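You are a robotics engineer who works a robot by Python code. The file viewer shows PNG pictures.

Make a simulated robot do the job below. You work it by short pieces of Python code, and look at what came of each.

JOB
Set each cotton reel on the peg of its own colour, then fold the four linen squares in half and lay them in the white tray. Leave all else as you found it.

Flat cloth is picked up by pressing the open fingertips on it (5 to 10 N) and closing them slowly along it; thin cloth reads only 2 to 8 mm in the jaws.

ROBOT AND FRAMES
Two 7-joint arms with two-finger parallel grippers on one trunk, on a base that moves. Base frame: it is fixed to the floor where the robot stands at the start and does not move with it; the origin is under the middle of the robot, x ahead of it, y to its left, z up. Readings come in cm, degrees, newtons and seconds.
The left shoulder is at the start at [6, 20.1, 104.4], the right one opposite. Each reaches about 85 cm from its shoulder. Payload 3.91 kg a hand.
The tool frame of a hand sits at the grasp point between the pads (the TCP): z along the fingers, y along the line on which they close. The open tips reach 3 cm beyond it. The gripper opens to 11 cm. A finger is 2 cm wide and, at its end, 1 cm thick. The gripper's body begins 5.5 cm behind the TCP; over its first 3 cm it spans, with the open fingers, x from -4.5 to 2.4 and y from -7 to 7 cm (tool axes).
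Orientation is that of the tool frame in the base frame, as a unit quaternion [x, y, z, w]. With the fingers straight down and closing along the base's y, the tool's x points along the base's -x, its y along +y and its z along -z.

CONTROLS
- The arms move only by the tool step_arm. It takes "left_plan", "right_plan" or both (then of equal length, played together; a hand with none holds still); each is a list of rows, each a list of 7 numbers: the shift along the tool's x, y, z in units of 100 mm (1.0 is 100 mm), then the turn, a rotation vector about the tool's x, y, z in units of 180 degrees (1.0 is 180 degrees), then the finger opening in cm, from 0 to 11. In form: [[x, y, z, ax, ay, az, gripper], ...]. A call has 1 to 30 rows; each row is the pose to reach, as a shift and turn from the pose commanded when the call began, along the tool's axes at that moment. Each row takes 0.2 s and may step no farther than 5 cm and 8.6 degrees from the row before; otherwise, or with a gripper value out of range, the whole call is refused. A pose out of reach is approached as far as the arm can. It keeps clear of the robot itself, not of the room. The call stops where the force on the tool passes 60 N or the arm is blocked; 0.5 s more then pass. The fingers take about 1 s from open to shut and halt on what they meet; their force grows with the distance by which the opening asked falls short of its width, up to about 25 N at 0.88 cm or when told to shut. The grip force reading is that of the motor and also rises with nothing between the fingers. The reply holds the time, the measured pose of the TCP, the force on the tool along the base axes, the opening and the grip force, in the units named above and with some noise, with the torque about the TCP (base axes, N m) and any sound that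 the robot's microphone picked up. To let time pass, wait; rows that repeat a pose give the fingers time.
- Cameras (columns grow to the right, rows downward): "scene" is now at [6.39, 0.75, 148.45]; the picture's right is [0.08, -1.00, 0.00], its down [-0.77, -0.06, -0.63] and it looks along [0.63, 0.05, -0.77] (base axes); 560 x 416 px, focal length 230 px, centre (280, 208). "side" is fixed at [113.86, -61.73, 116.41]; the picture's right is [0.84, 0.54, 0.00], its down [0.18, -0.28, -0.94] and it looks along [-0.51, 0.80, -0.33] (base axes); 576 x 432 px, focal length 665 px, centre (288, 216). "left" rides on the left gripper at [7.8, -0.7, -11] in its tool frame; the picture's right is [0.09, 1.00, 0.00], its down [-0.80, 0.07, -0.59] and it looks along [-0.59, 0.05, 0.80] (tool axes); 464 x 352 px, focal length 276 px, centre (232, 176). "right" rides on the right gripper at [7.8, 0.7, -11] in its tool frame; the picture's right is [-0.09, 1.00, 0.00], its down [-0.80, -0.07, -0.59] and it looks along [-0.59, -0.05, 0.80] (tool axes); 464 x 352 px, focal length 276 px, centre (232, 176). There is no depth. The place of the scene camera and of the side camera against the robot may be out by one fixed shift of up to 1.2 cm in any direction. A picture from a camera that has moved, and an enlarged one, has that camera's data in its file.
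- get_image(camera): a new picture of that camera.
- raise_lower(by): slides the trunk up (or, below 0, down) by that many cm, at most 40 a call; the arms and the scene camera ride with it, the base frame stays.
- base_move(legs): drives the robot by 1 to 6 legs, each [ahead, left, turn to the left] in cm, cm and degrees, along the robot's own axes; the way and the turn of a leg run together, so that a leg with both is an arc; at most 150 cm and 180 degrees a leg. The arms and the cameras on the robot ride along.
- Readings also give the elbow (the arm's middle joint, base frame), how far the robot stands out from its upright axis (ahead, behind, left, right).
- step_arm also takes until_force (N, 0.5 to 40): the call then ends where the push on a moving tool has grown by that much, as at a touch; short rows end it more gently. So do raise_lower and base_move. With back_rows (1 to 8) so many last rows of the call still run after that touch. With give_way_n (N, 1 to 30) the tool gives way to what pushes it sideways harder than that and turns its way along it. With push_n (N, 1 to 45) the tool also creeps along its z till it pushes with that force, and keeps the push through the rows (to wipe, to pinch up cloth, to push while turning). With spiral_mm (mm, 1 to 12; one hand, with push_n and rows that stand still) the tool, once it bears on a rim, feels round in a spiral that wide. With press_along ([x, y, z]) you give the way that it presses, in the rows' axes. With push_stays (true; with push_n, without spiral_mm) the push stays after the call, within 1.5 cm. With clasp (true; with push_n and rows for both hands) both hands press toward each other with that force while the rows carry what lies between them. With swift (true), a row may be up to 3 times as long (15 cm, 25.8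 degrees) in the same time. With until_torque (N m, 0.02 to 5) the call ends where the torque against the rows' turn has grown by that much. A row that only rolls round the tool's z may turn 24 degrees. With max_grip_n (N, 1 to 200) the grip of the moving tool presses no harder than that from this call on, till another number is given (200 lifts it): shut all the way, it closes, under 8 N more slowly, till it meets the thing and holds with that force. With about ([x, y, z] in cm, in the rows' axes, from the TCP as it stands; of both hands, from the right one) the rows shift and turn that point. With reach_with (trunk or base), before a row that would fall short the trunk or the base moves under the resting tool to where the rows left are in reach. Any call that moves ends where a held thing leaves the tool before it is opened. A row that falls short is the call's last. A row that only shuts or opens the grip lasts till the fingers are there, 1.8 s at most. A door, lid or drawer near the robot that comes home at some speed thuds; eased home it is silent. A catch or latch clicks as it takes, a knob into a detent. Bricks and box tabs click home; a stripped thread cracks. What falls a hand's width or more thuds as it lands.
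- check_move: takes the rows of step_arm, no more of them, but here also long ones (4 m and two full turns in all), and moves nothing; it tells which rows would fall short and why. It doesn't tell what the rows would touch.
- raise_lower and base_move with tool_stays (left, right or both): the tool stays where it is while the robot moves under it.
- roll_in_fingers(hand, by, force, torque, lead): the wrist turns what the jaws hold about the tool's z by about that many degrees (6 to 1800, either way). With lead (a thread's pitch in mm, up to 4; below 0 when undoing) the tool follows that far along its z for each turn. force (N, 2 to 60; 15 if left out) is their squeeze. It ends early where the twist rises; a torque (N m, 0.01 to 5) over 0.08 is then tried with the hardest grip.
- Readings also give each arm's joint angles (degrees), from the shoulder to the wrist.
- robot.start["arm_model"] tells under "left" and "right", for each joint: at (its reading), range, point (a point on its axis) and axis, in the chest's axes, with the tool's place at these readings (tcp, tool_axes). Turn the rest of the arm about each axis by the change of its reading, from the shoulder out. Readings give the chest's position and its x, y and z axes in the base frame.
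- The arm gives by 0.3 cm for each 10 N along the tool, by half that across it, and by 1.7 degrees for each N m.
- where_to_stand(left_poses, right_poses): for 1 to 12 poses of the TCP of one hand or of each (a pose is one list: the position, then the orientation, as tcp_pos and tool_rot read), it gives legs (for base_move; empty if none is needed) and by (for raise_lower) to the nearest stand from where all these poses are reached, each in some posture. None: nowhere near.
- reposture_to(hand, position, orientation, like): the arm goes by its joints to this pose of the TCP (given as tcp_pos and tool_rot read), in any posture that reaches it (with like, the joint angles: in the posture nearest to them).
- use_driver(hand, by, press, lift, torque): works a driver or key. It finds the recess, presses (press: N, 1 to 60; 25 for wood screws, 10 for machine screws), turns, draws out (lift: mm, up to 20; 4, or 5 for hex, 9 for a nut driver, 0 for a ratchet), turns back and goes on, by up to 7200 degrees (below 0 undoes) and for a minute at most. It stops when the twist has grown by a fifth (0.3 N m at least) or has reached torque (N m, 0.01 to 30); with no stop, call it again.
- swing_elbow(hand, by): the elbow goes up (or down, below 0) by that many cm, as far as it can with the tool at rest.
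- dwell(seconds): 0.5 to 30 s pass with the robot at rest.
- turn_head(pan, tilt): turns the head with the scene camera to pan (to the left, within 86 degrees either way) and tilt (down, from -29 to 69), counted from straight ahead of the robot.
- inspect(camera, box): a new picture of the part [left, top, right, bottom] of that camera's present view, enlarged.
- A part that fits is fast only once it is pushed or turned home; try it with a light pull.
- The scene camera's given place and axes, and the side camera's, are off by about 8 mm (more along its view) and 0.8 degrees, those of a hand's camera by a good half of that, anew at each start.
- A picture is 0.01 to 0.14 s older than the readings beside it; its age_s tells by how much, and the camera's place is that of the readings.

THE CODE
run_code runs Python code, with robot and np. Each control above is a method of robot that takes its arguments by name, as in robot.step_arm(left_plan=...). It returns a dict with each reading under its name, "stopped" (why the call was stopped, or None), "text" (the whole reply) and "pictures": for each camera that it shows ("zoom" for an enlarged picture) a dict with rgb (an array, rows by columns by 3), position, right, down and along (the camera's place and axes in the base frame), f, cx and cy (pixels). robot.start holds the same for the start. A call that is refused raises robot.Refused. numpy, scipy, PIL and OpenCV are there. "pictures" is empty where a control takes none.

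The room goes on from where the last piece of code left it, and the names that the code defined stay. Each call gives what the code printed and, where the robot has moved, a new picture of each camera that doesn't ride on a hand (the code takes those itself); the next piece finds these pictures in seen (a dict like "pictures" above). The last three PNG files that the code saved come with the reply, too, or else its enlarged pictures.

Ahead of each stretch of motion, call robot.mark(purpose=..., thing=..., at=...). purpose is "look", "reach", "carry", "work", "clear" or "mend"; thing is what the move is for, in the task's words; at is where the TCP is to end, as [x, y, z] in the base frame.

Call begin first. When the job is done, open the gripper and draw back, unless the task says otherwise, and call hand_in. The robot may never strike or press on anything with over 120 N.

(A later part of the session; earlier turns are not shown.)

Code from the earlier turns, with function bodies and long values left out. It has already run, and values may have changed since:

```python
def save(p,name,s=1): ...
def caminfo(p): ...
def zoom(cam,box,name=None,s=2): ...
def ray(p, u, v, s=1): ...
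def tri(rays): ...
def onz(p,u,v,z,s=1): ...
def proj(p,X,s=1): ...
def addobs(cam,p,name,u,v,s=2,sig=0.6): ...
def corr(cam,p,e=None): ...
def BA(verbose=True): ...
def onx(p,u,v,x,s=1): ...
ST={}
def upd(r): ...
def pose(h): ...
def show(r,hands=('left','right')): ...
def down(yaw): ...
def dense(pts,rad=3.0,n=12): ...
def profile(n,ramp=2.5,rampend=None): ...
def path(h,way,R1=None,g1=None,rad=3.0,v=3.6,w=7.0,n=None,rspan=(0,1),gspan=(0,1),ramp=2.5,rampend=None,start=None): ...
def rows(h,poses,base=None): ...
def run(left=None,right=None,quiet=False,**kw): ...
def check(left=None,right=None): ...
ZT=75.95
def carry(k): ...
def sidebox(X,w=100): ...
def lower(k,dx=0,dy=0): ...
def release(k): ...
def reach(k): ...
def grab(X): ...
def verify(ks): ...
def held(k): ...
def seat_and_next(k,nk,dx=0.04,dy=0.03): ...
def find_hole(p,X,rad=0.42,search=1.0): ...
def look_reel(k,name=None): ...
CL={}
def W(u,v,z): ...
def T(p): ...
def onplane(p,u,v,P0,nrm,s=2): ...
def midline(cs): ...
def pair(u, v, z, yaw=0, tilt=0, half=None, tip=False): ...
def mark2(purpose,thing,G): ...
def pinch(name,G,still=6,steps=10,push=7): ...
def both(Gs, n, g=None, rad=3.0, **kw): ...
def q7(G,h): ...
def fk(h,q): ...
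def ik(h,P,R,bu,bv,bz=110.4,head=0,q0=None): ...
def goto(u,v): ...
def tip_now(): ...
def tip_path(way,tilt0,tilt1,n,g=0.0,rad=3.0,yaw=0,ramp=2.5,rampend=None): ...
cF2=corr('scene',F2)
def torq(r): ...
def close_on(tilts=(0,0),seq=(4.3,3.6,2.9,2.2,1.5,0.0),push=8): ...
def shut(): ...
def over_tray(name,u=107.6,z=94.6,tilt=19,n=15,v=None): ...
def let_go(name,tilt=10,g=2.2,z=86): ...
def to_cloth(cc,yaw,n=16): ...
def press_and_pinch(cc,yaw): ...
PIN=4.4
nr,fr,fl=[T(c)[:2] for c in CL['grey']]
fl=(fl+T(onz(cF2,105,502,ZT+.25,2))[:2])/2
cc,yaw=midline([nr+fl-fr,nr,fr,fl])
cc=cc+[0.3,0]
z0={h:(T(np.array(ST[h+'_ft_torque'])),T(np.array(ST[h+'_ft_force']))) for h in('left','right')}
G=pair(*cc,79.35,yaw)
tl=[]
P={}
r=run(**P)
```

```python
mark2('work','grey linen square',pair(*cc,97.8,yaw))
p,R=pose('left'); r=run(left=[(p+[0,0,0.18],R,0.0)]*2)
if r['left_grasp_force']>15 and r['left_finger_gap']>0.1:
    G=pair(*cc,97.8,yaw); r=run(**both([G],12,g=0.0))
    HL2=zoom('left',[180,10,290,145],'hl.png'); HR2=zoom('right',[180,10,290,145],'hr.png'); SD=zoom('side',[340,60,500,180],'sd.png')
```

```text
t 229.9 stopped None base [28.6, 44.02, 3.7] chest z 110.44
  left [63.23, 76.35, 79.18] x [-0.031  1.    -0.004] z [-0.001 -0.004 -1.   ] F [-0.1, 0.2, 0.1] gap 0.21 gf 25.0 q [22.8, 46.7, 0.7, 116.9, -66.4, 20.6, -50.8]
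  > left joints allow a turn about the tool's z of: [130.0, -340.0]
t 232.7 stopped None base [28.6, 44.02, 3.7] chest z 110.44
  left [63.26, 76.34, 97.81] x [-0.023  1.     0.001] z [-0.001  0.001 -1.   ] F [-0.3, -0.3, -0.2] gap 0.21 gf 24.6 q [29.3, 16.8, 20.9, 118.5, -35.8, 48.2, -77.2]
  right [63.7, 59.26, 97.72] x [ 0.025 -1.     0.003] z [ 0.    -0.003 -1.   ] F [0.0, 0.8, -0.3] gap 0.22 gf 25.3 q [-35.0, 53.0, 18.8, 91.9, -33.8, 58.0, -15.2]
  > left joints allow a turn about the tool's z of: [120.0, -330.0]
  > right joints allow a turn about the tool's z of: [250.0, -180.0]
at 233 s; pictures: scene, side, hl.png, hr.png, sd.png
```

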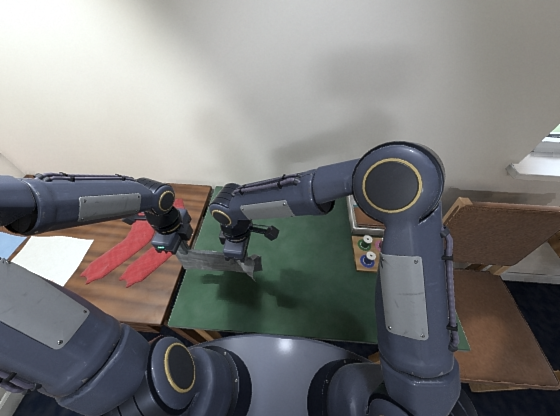

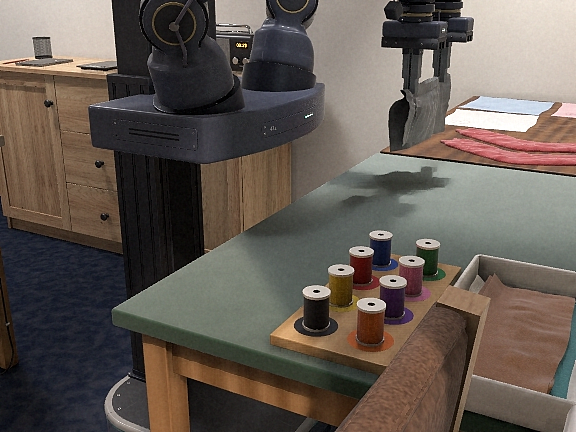

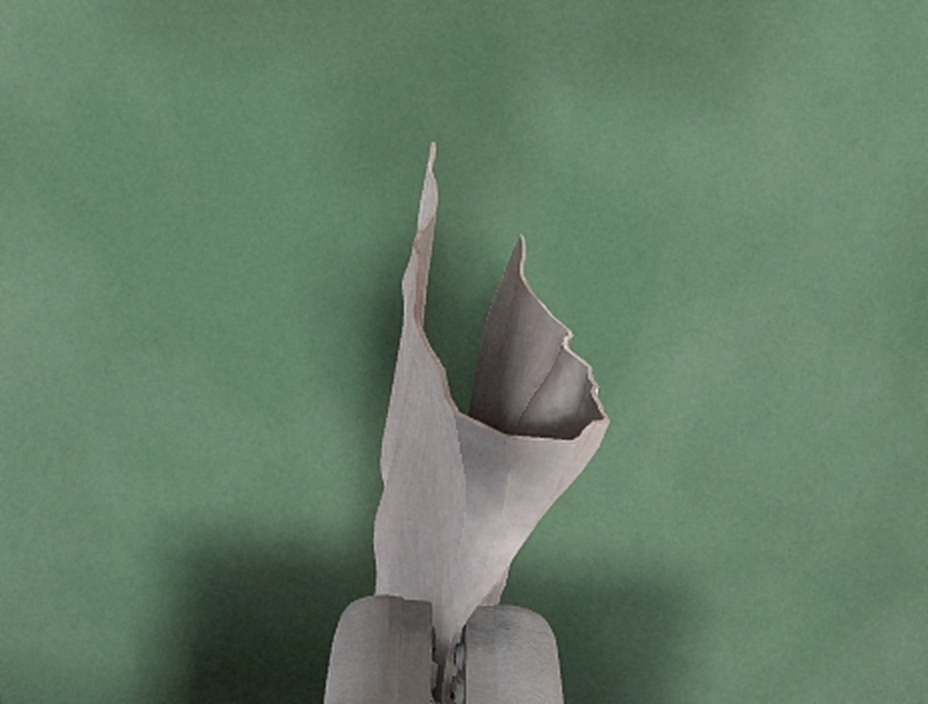

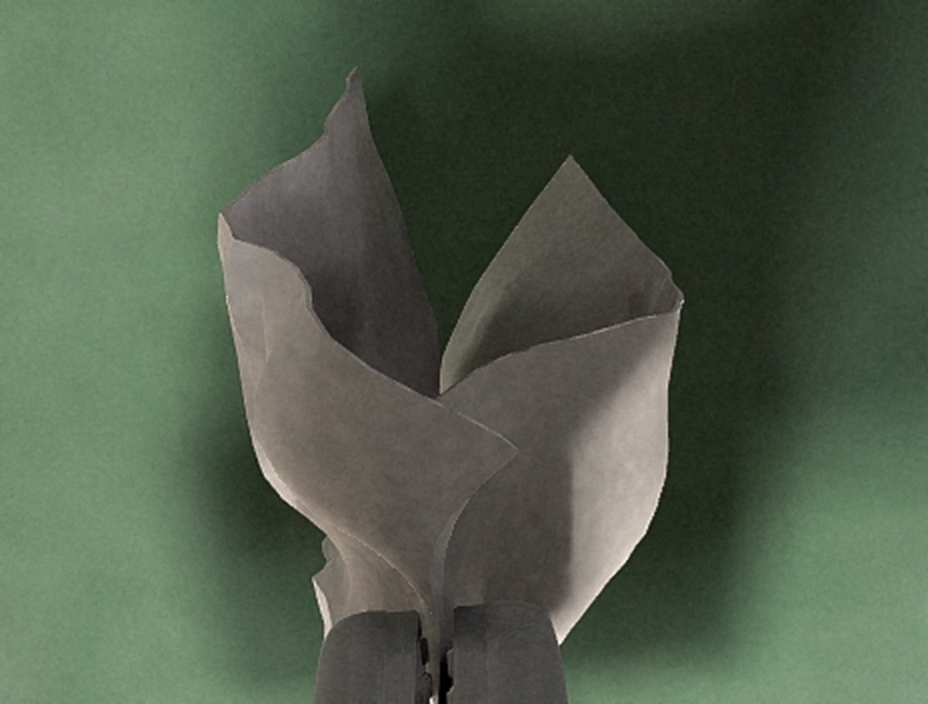

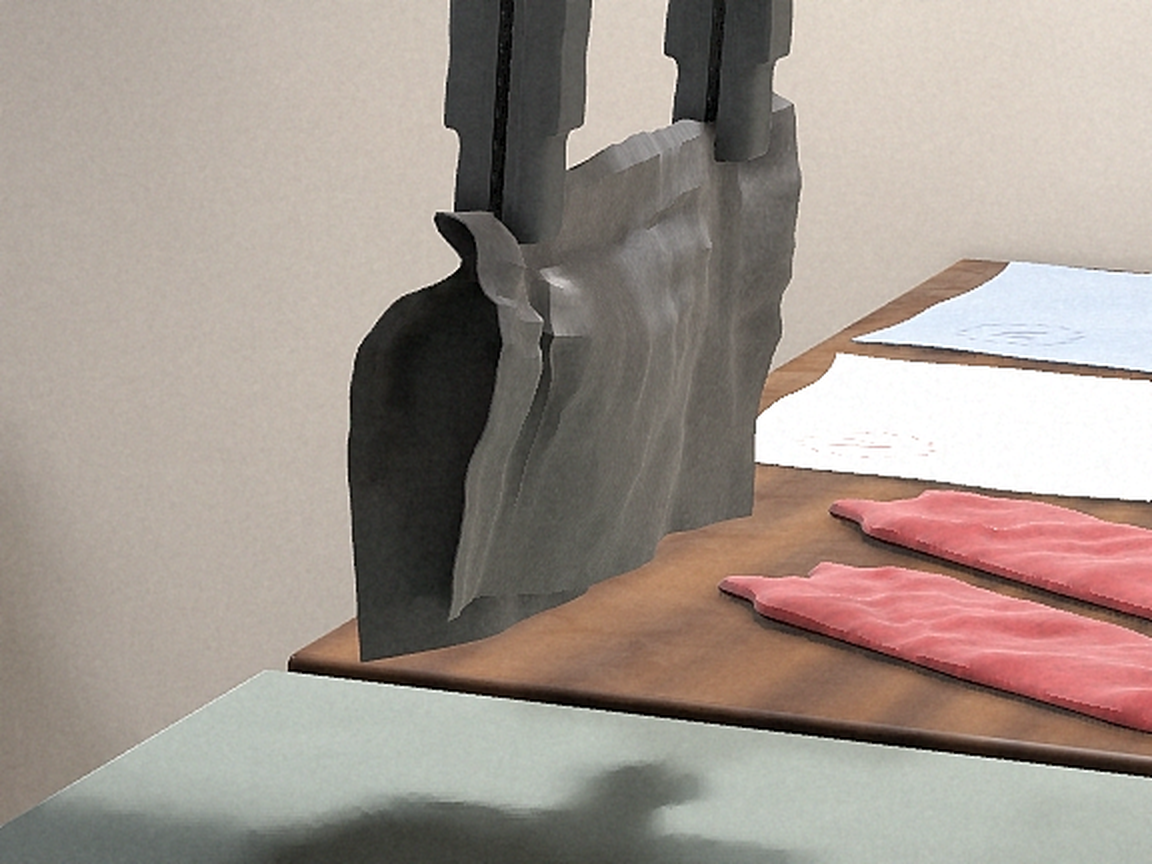

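```python
cHL2=corr('left',HL2); cHR2=corr('right',HR2); cSD=corr('side',SD)
for nm,rs in [('near-right',[ray(cHR2,571,155,2),ray(cSD,360,661,2)]),('far-right',[ray(cHR2,355,67,2),ray(cSD,449,621,2)]),('far-left',[ray(cHL2,522,236,2),ray(cSD,751,515,2)])]:
    X,e=tri(rs); print(nm,T(X).round(1),e)
SC=zoom('scene',[165,225,275,307],'sc.png'); print(tip_now())
mark2('carry','grey linen square',pair(96.2,1.8,79.2,0,10,tip=True))
r=goto(51,23); print(tip_now())
SC2=zoom('scene',[165,225,275,307],'sc2.png')
```

```text
near-right [65.3 51.5 83.4] [0.0, 0.0]
far-right [68.4 49.6 85.3] [0.02, 0.02]
far-left [69.7 74.2 83.5] [0.14, 0.14]
[68.16282824 63.08583711 94.765009  ]
t 235.4 stopped None base [48.71, 26.68, 3.8] chest z 110.44
  left [83.95, 58.89, 97.79] x [-0.02   1.     0.001] z [-0.001  0.001 -1.   ] F [0.0, -0.9, 0.1] gap 0.21 gf 25.0 q [29.3, 16.9, 20.9, 118.3, -35.8, 48.3, -77.3]
  right [84.31, 41.76, 97.68] x [ 0.023 -1.     0.003] z [ 0.    -0.003 -1.   ] F [0.1, 1.1, 0.1] gap 0.22 gf 25.3 q [-35.0, 53.0, 18.8, 92.0, -33.8, 57.9, -15.2]
[87.51055972 44.17914033 94.735009  ]
at 236 s; pictures: scene, side, sc.png, sc2.png
```

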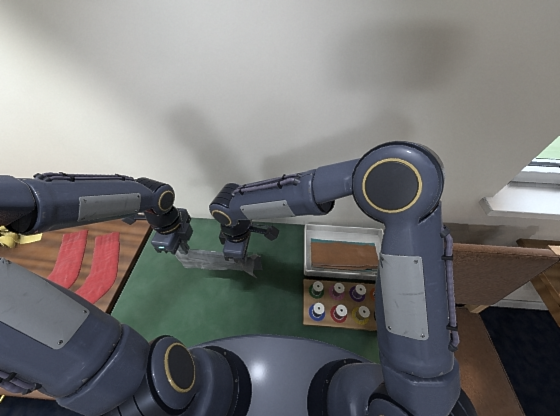

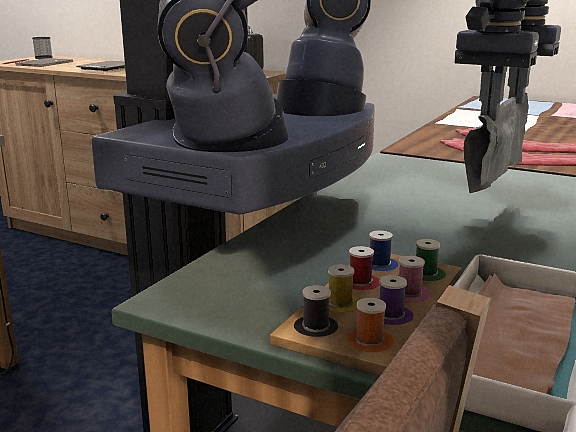

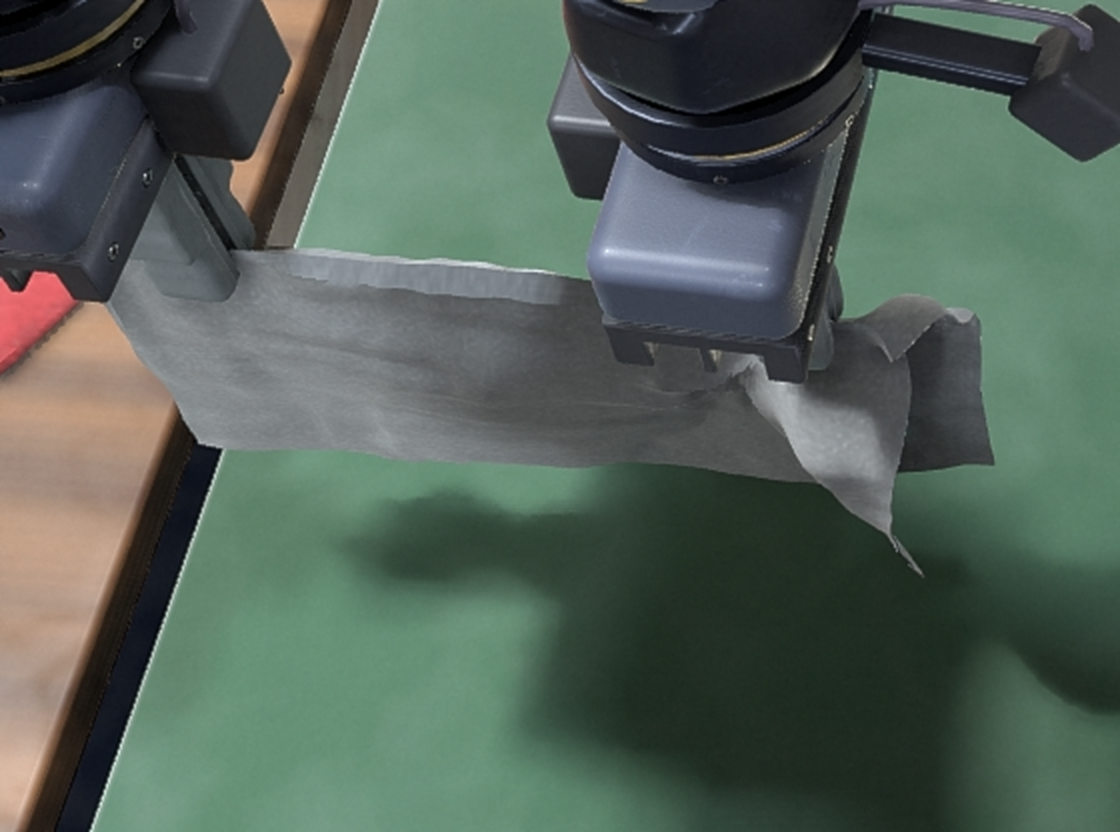

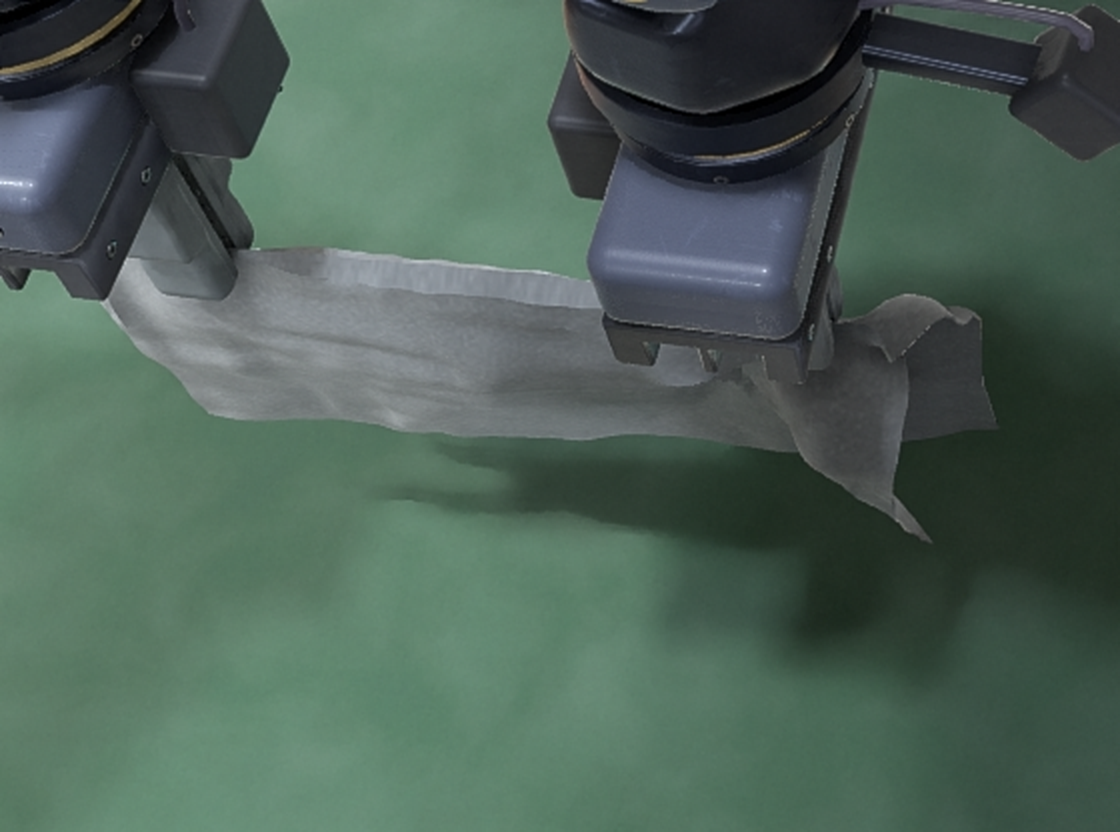

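```python
HALF=8.54
r=over_tray('grey',u=108.4,z=94.0,tilt=24,n=18,v=2.0)
HL=zoom('left',[100,0,364,200],'hl.png'); HR=zoom('right',[100,0,364,200],'hr.png'); SC=zoom('scene',[290,190,420,290],'sc.png')
```

```text
every row is in reach
t 241.9 stopped None base [48.71, 26.68, 3.8] chest z 110.44
  left [106.09, 18.22, 96.73] x [-0.072  0.997  0.   ] z [ 0.407  0.03  -0.913] F [0.3, -1.3, -0.7] gap 0.21 gf 24.9 q [-28.4, 64.5, 16.5, 70.1, -59.9, 53.6, -18.9]
  right [107.33, 1.19, 96.71] x [ 0.072 -0.997 -0.   ] z [ 0.407  0.03  -0.913] F [0.1, 1.6, 0.2] gap 0.22 gf 24.8 q [17.2, 34.2, 11.0, 96.4, -44.9, 28.8, -68.2]
  > left joints allow a turn about the tool's z of: [150.0, -250.0]
  > right joints allow a turn about the tool's z of: [320.0, -120.0]
[108.35577061   2.05296864  93.98149422]
at 242 s; pictures: scene, side, hl.png, hr.png, sc.png
```

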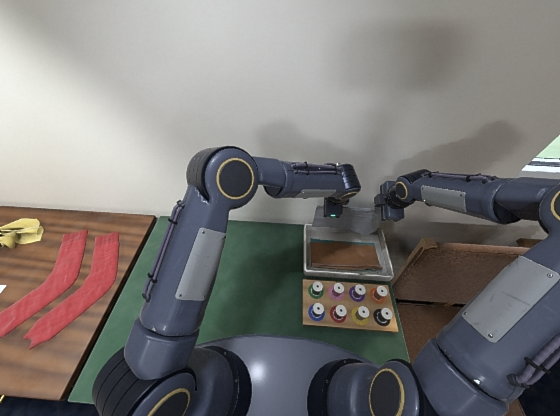

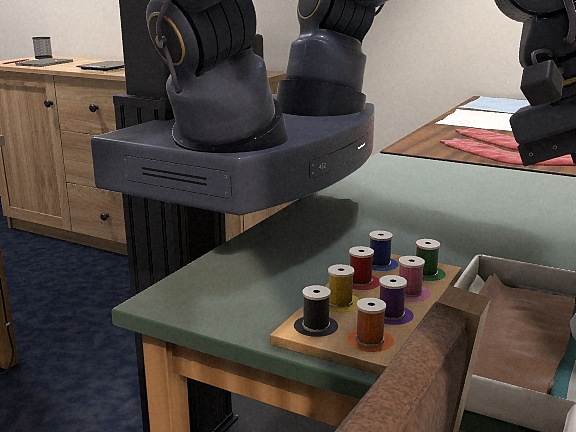

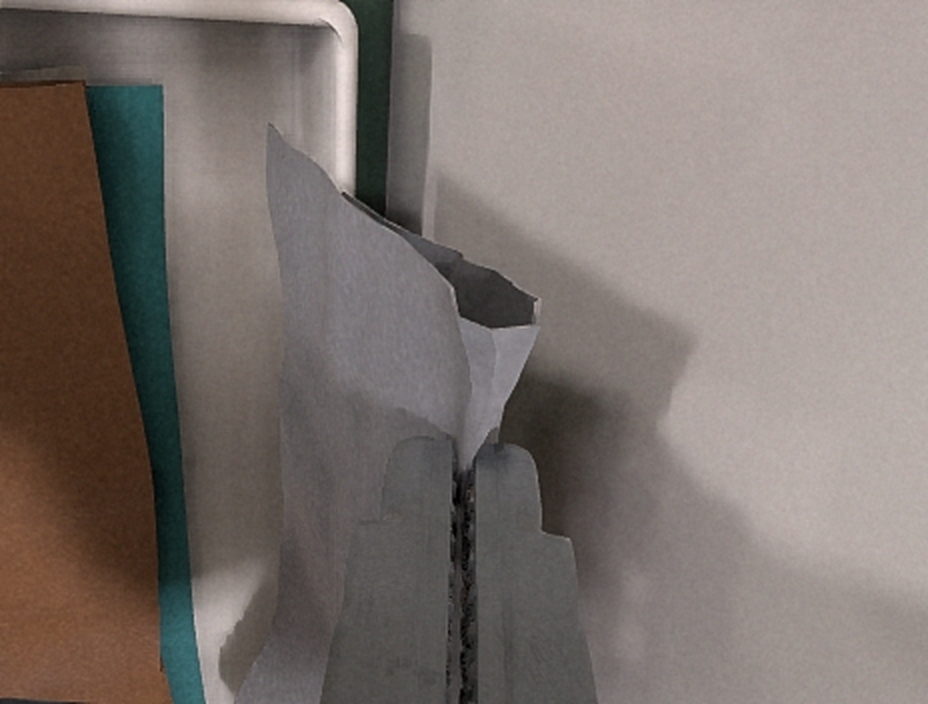

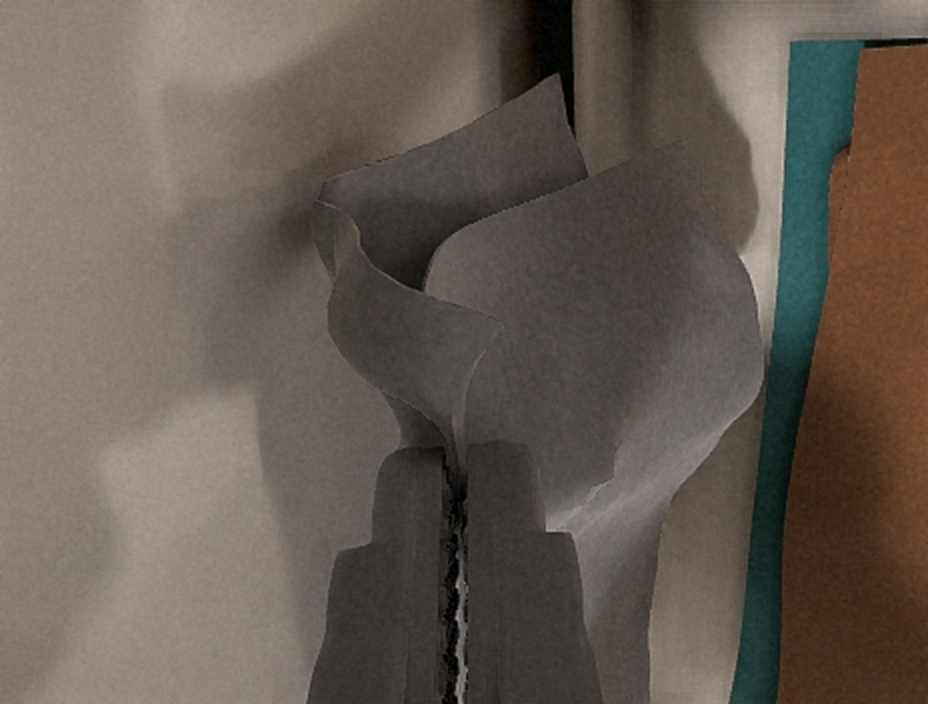

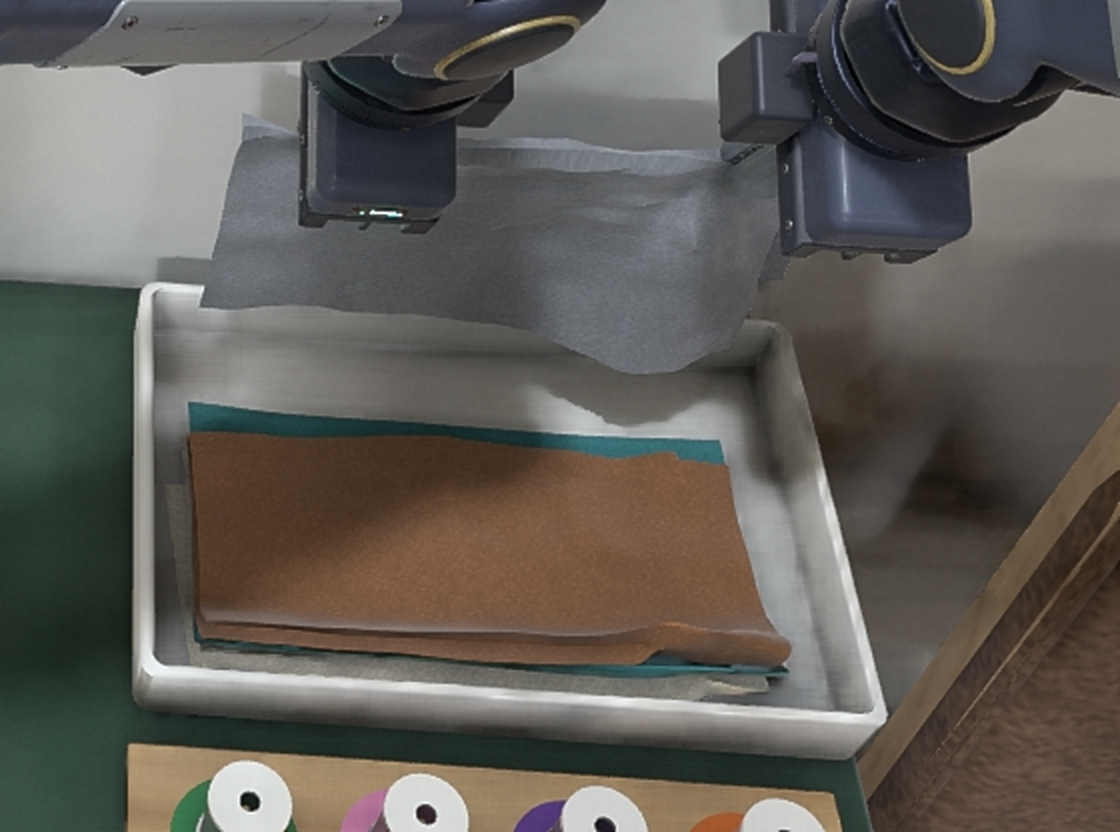

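```python
P=tip_path([(107.7,2.0,88.5),(95.7,2.0,79.4)],24,10,18); check(**P)
r=run(**P); print(tip_now())
HL=zoom('left',[0,0,464,352],'hl.png'); HR=zoom('right',[0,0,464,352],'hr.png'); zoom('side',[416,230,576,400],'sd.png');
```

```text
every row is in reach
t 245.9 stopped None base [48.71, 26.68, 3.8] chest z 110.39
  left [94.22, 17.31, 82.37] x [-0.068  0.998 -0.002] z [ 0.173  0.01  -0.985] F [0.1, -1.1, -0.1] gap 0.21 gf 25.0 q [-28.2, 73.6, 14.9, 84.2, -60.2, 43.2, -6.3]
  right [95.4, 0.28, 82.38] x [ 0.074 -0.997 -0.001] z [ 0.173  0.013 -0.985] F [-0.1, 1.3, 0.0] gap 0.22 gf 25.1 q [14.2, 44.3, -4.8, 110.8, -54.6, 15.1, -57.5]
  > left joints allow a turn about the tool's z of: [170.0, -260.0]
  > right joints allow a turn about the tool's z of: [340.0, -130.0]
[95.71629605  1.99197081 79.42043541]
at 246 s; pictures: scene, side, hl.png, hr.png, sd.png
```

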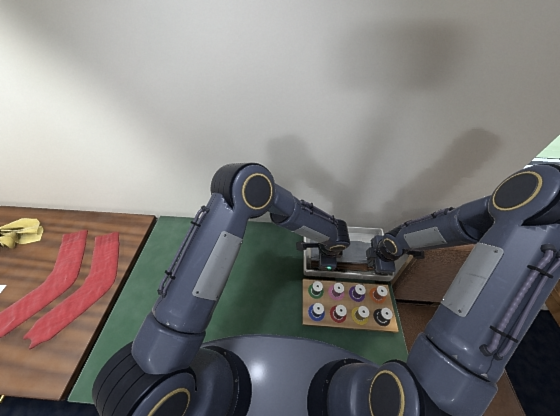

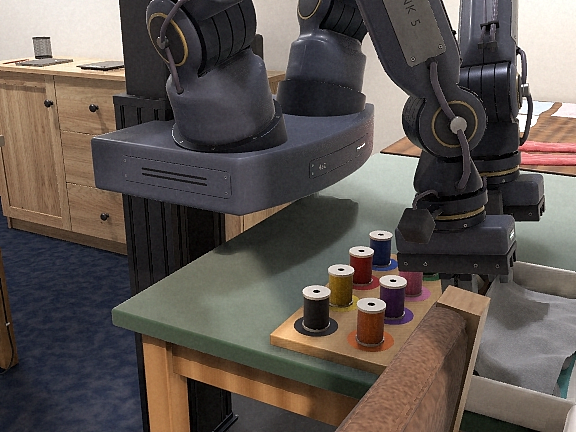

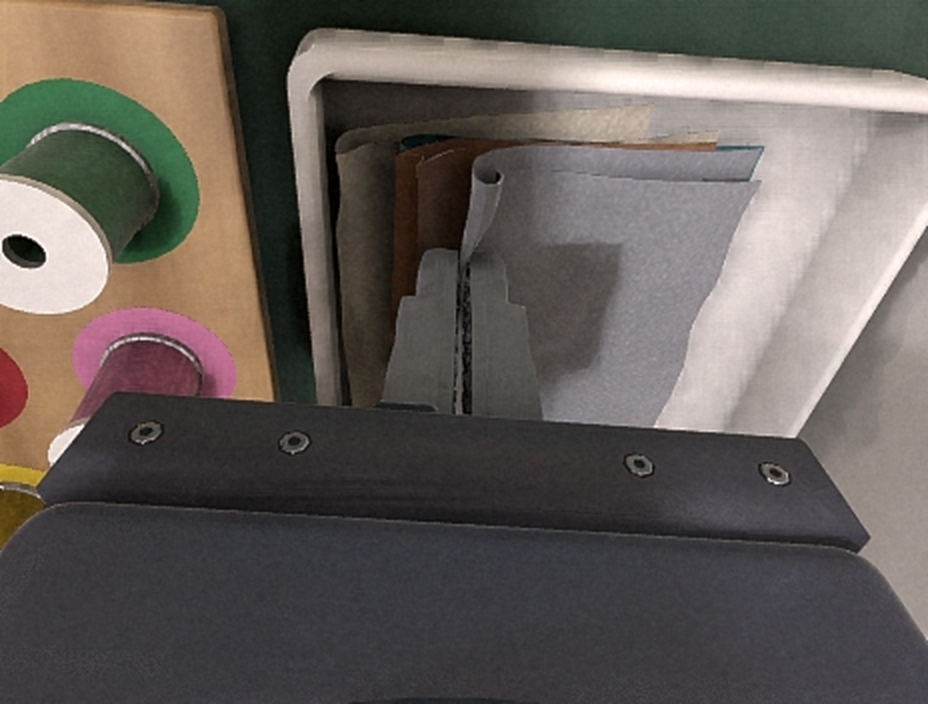

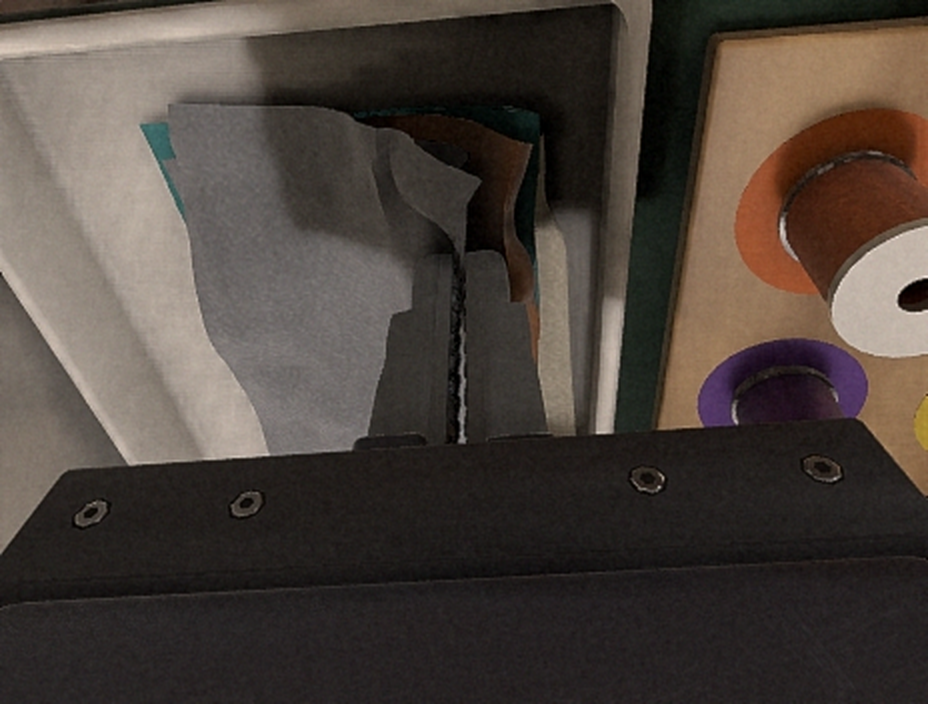

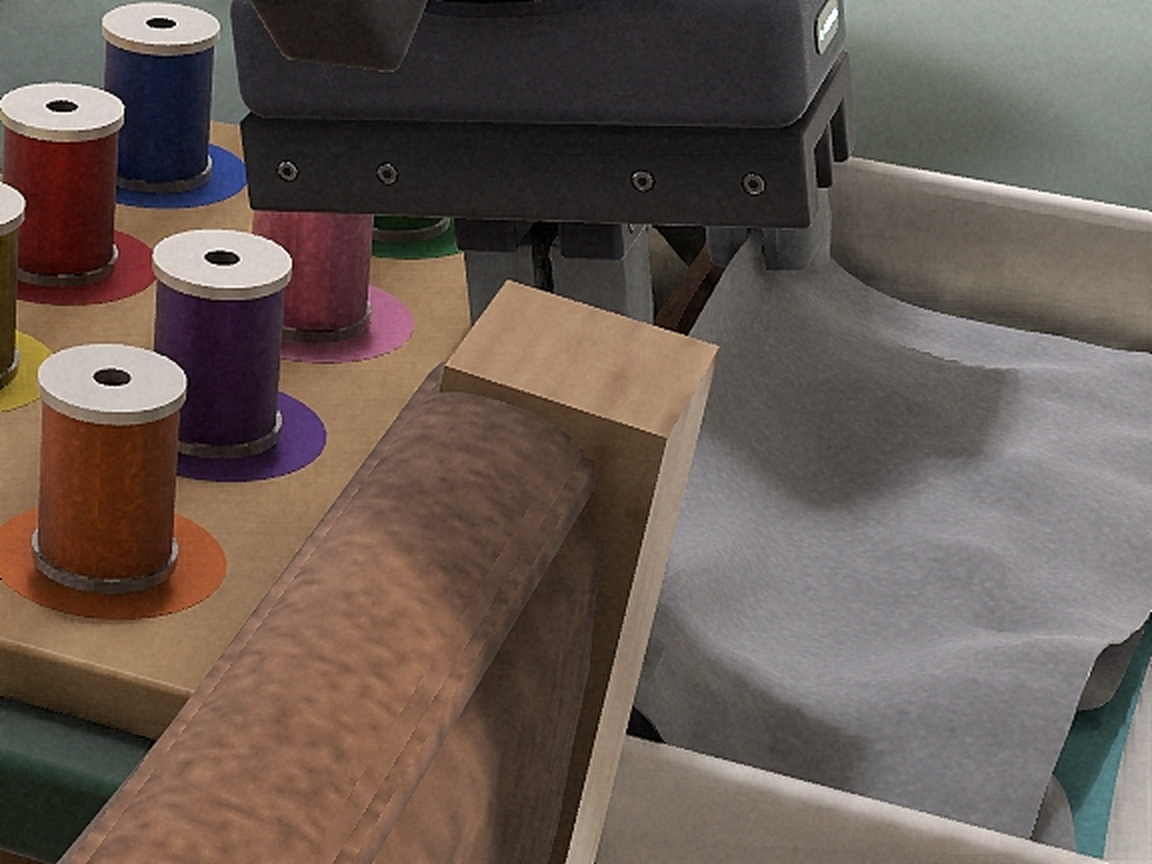

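```python
r=let_go('grey',g=2.8,z=87)
HL=zoom('left',[120,0,420,227],'hl.png'); HR=zoom('right',[50,0,350,227],'hr.png'); SD=zoom('side',[416,230,576,400],'sd.png')
```

```text
t 248.5 stopped None base [48.71, 26.68, 3.8] chest z 110.39
  left [93.88, 17.29, 89.96] x [-0.075  0.997  0.   ] z [ 0.109  0.008 -0.994] F [0.0, 0.6, -0.3] gap 2.81 gf 0.0 q [-26.5, 65.7, 21.3, 83.9, -51.6, 53.5, -14.2]
  right [95.07, 0.24, 89.98] x [ 0.067 -0.998  0.001] z [ 0.104  0.006 -0.995] F [-0.2, 0.1, 0.2] gap 2.82 gf 0.1 q [19.2, 33.3, 7.3, 110.3, -43.4, 33.0, -68.4]
  > left joints allow a turn about the tool's z of: [160.0, -260.0]
  > right joints allow a turn about the tool's z of: [330.0, -120.0]
at 248 s; pictures: scene, side, hl.png, hr.png, sd.png
```

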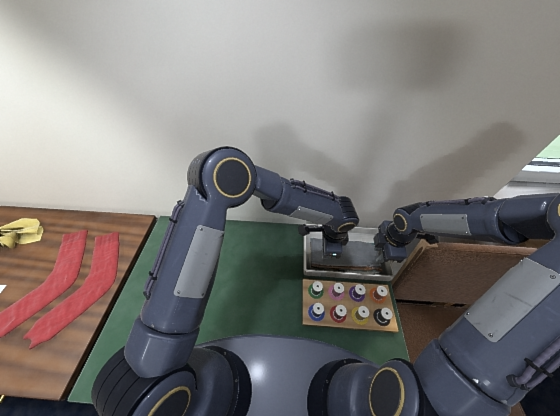

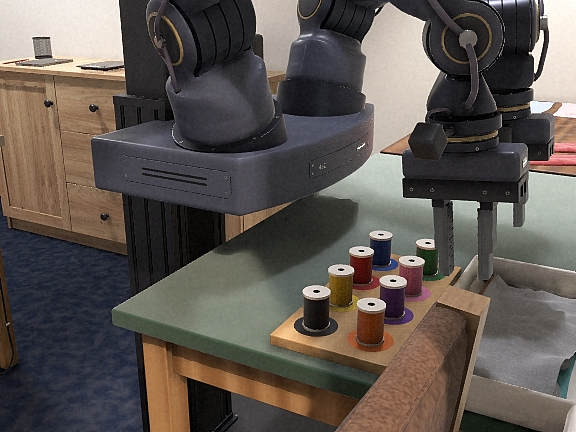

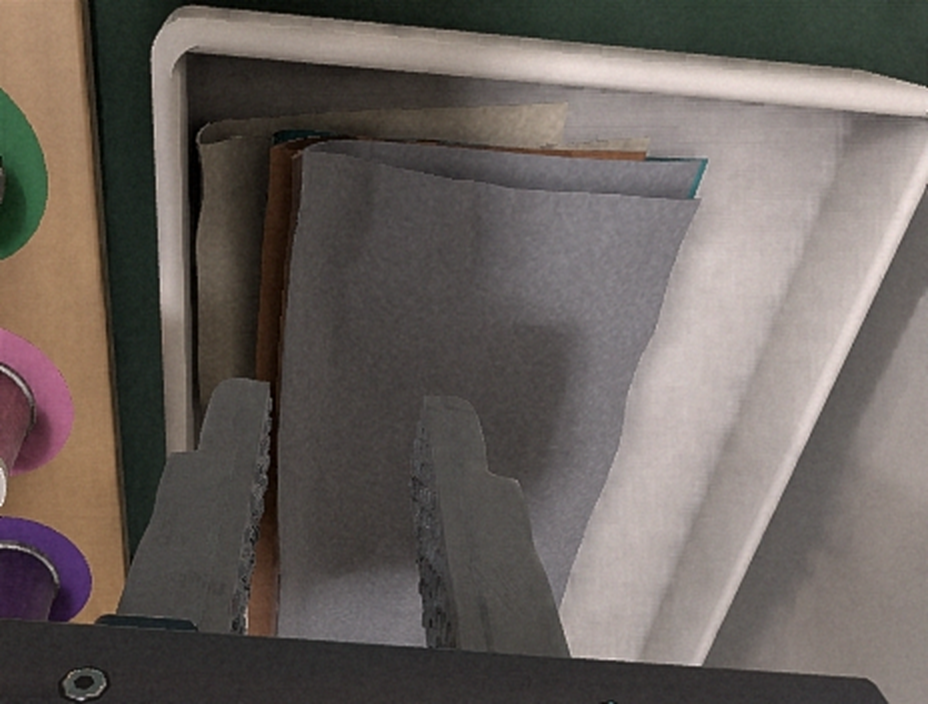

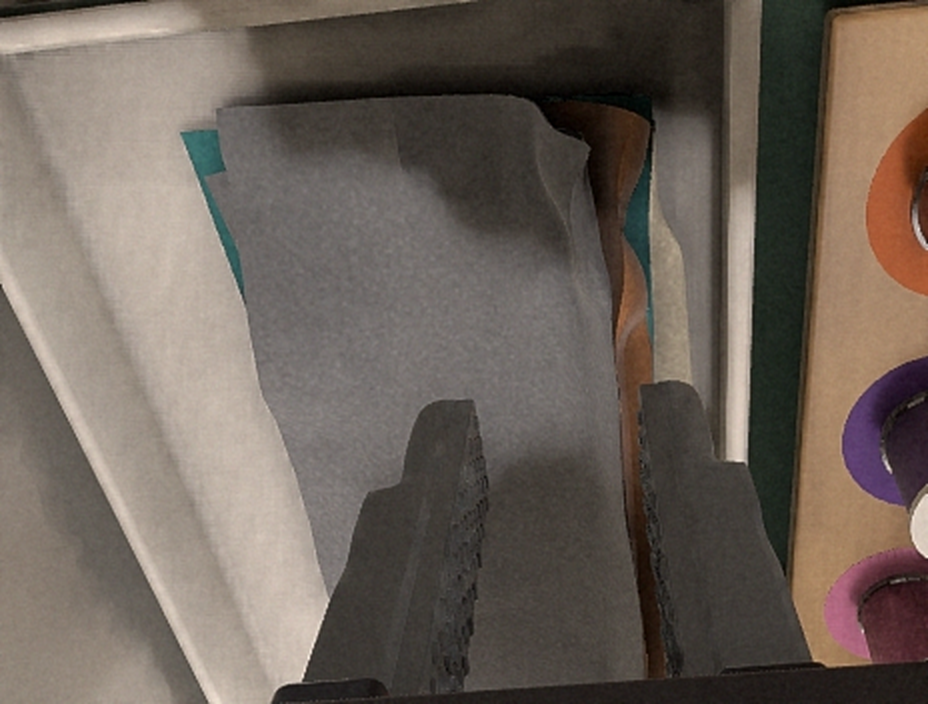

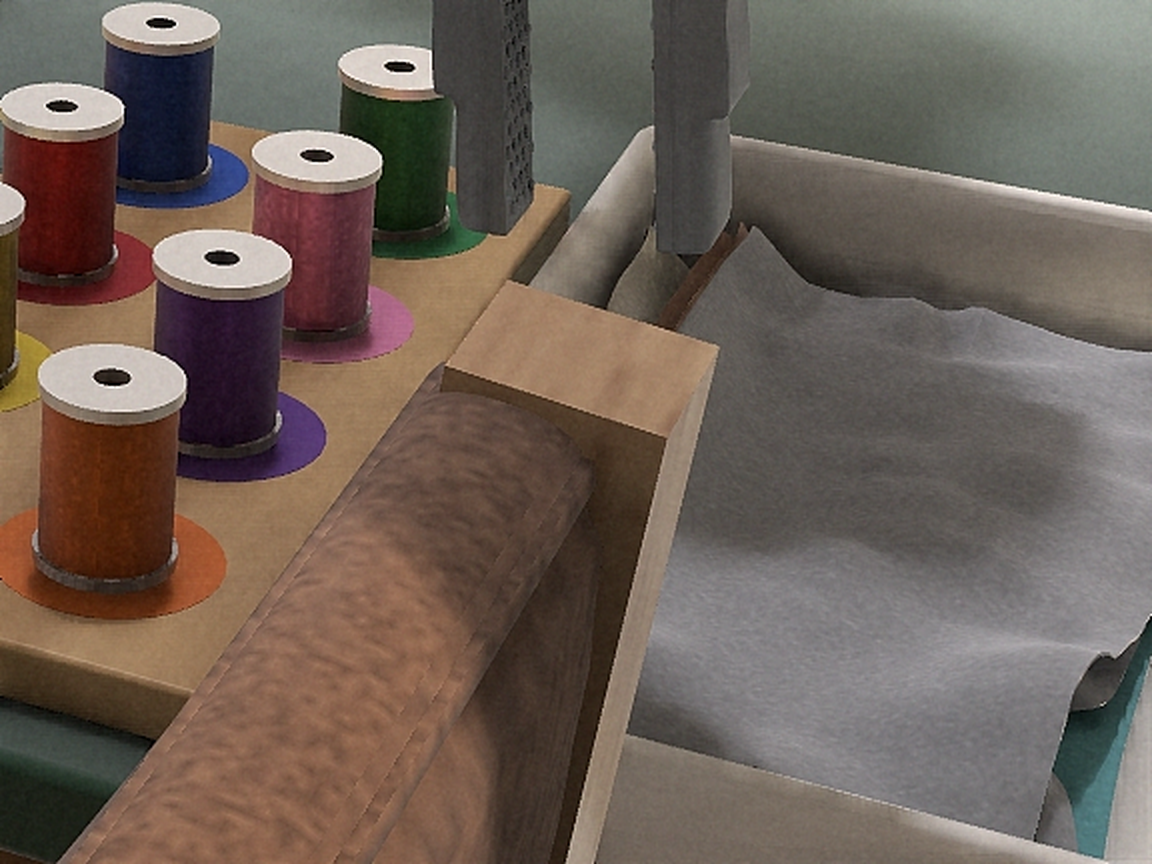

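```python
G=pair(90,38,101,0,0,half=11)
P={h:path(h,[pose(h)[0]+W(-1,4,8),G[h][0]],G[h][1],11.0,n=14,rad=6,gspan=(0.15,0.8)) for h in G}; check(**P)
mark2('clear','grey linen square',G)
r=run(**P)
zoom('scene',[286,215,416,335],'sc.png'); zoom('side',[260,200,576,432],'sd.png'); zoom('side',[380,85,576,190],'sd2.png');
```

```text
every row is in reach
t 252.4 stopped None base [48.71, 26.68, 3.8] chest z 110.43
  left [86.39, 55.27, 101.11] x [-0.069  0.998  0.002] z [-0.007  0.001 -1.   ] F [0.0, 0.7, 0.2] gap 11.0 gf 0.1 q [24.3, 17.5, 25.5, 113.7, -34.0, 56.0, -68.8]
  right [87.9, 33.33, 101.01] x [ 0.072 -0.997  0.   ] z [ 0.003  0.    -1.   ] F [0.1, 0.0, 0.1] gap 10.96 gf 0.0 q [-23.5, 42.2, 20.8, 98.5, -33.9, 60.1, -27.4]
  > left joints allow a turn about the tool's z of: [130.0, -250.0]
  > right joints allow a turn about the tool's z of: [270.0, -160.0]
at 252 s; pictures: scene, side, sc.png, sd.png, sd2.png
```

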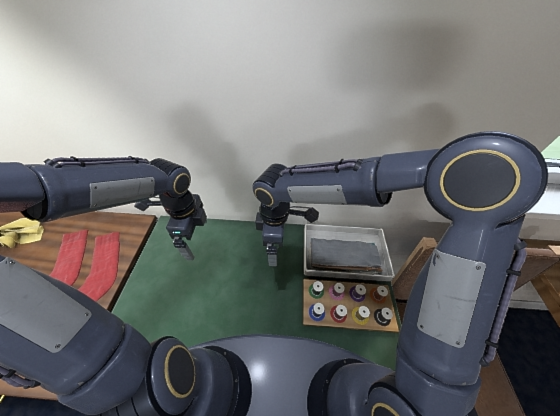

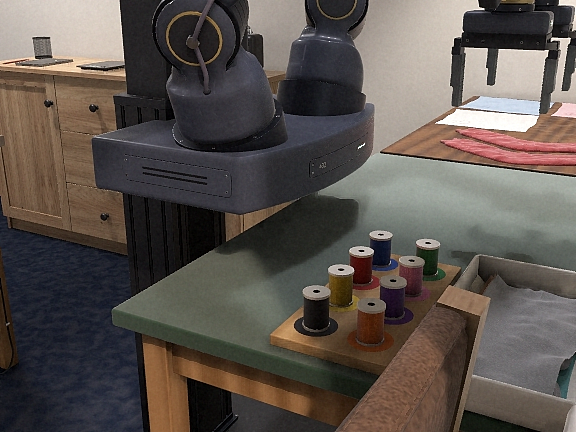

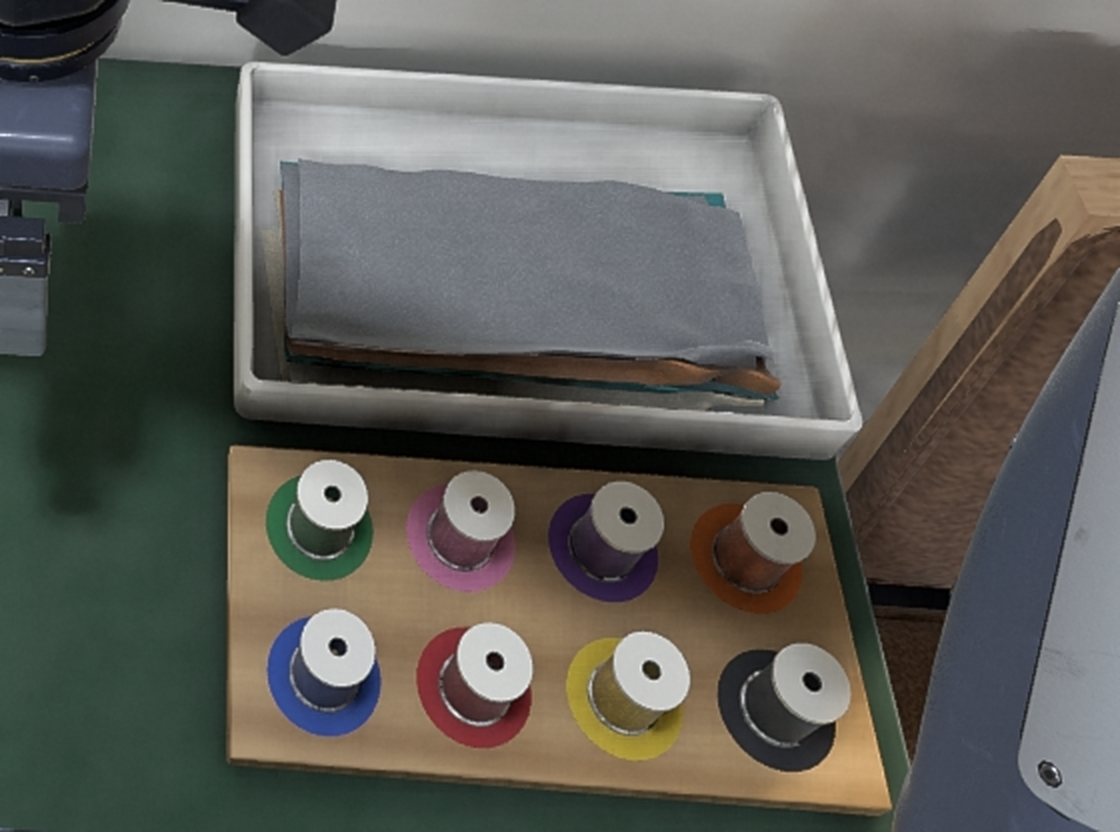

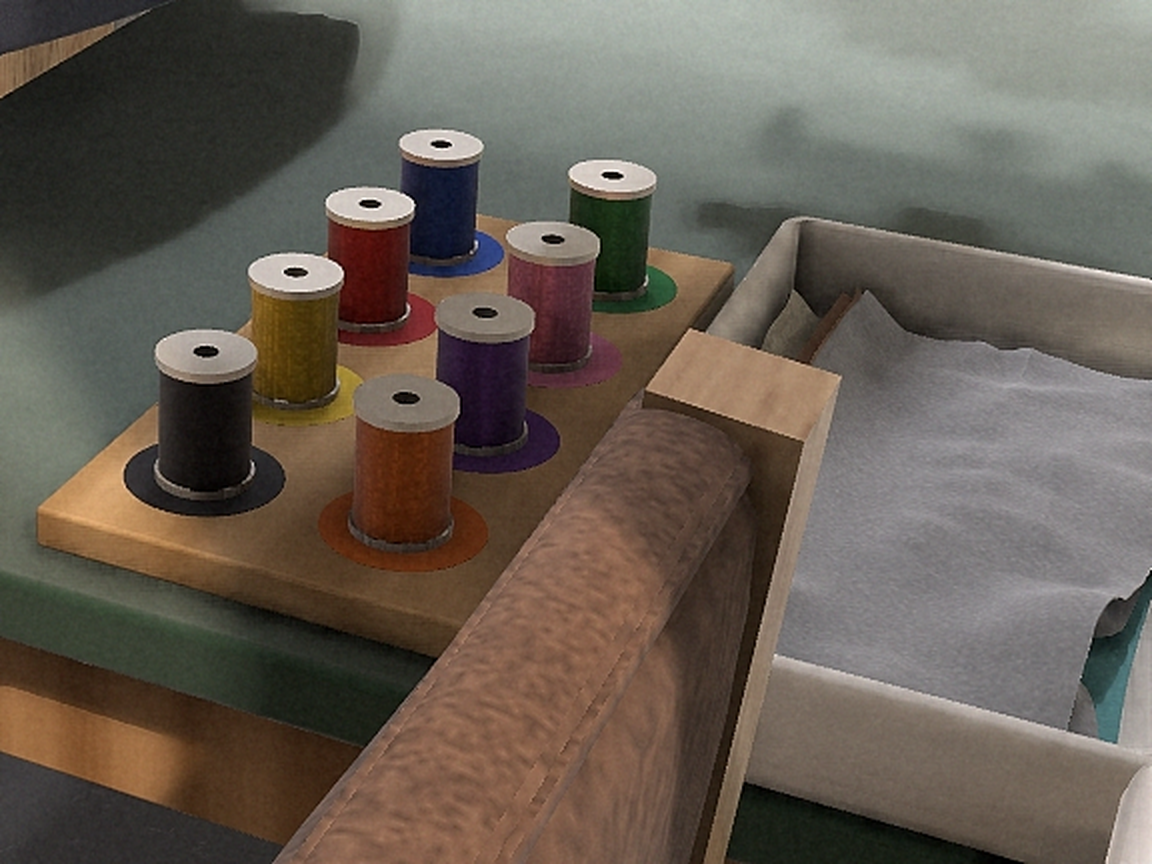

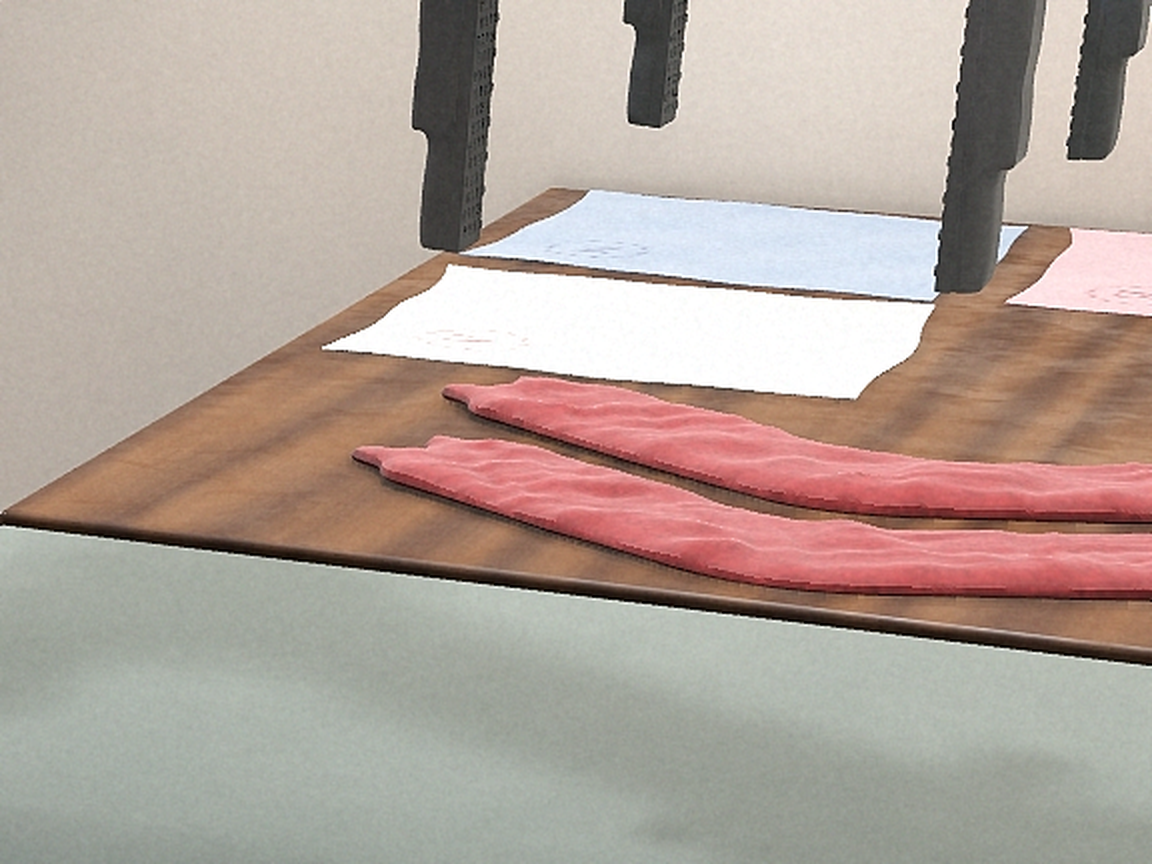

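Request:
hand_in()

```text
Handed in.
```

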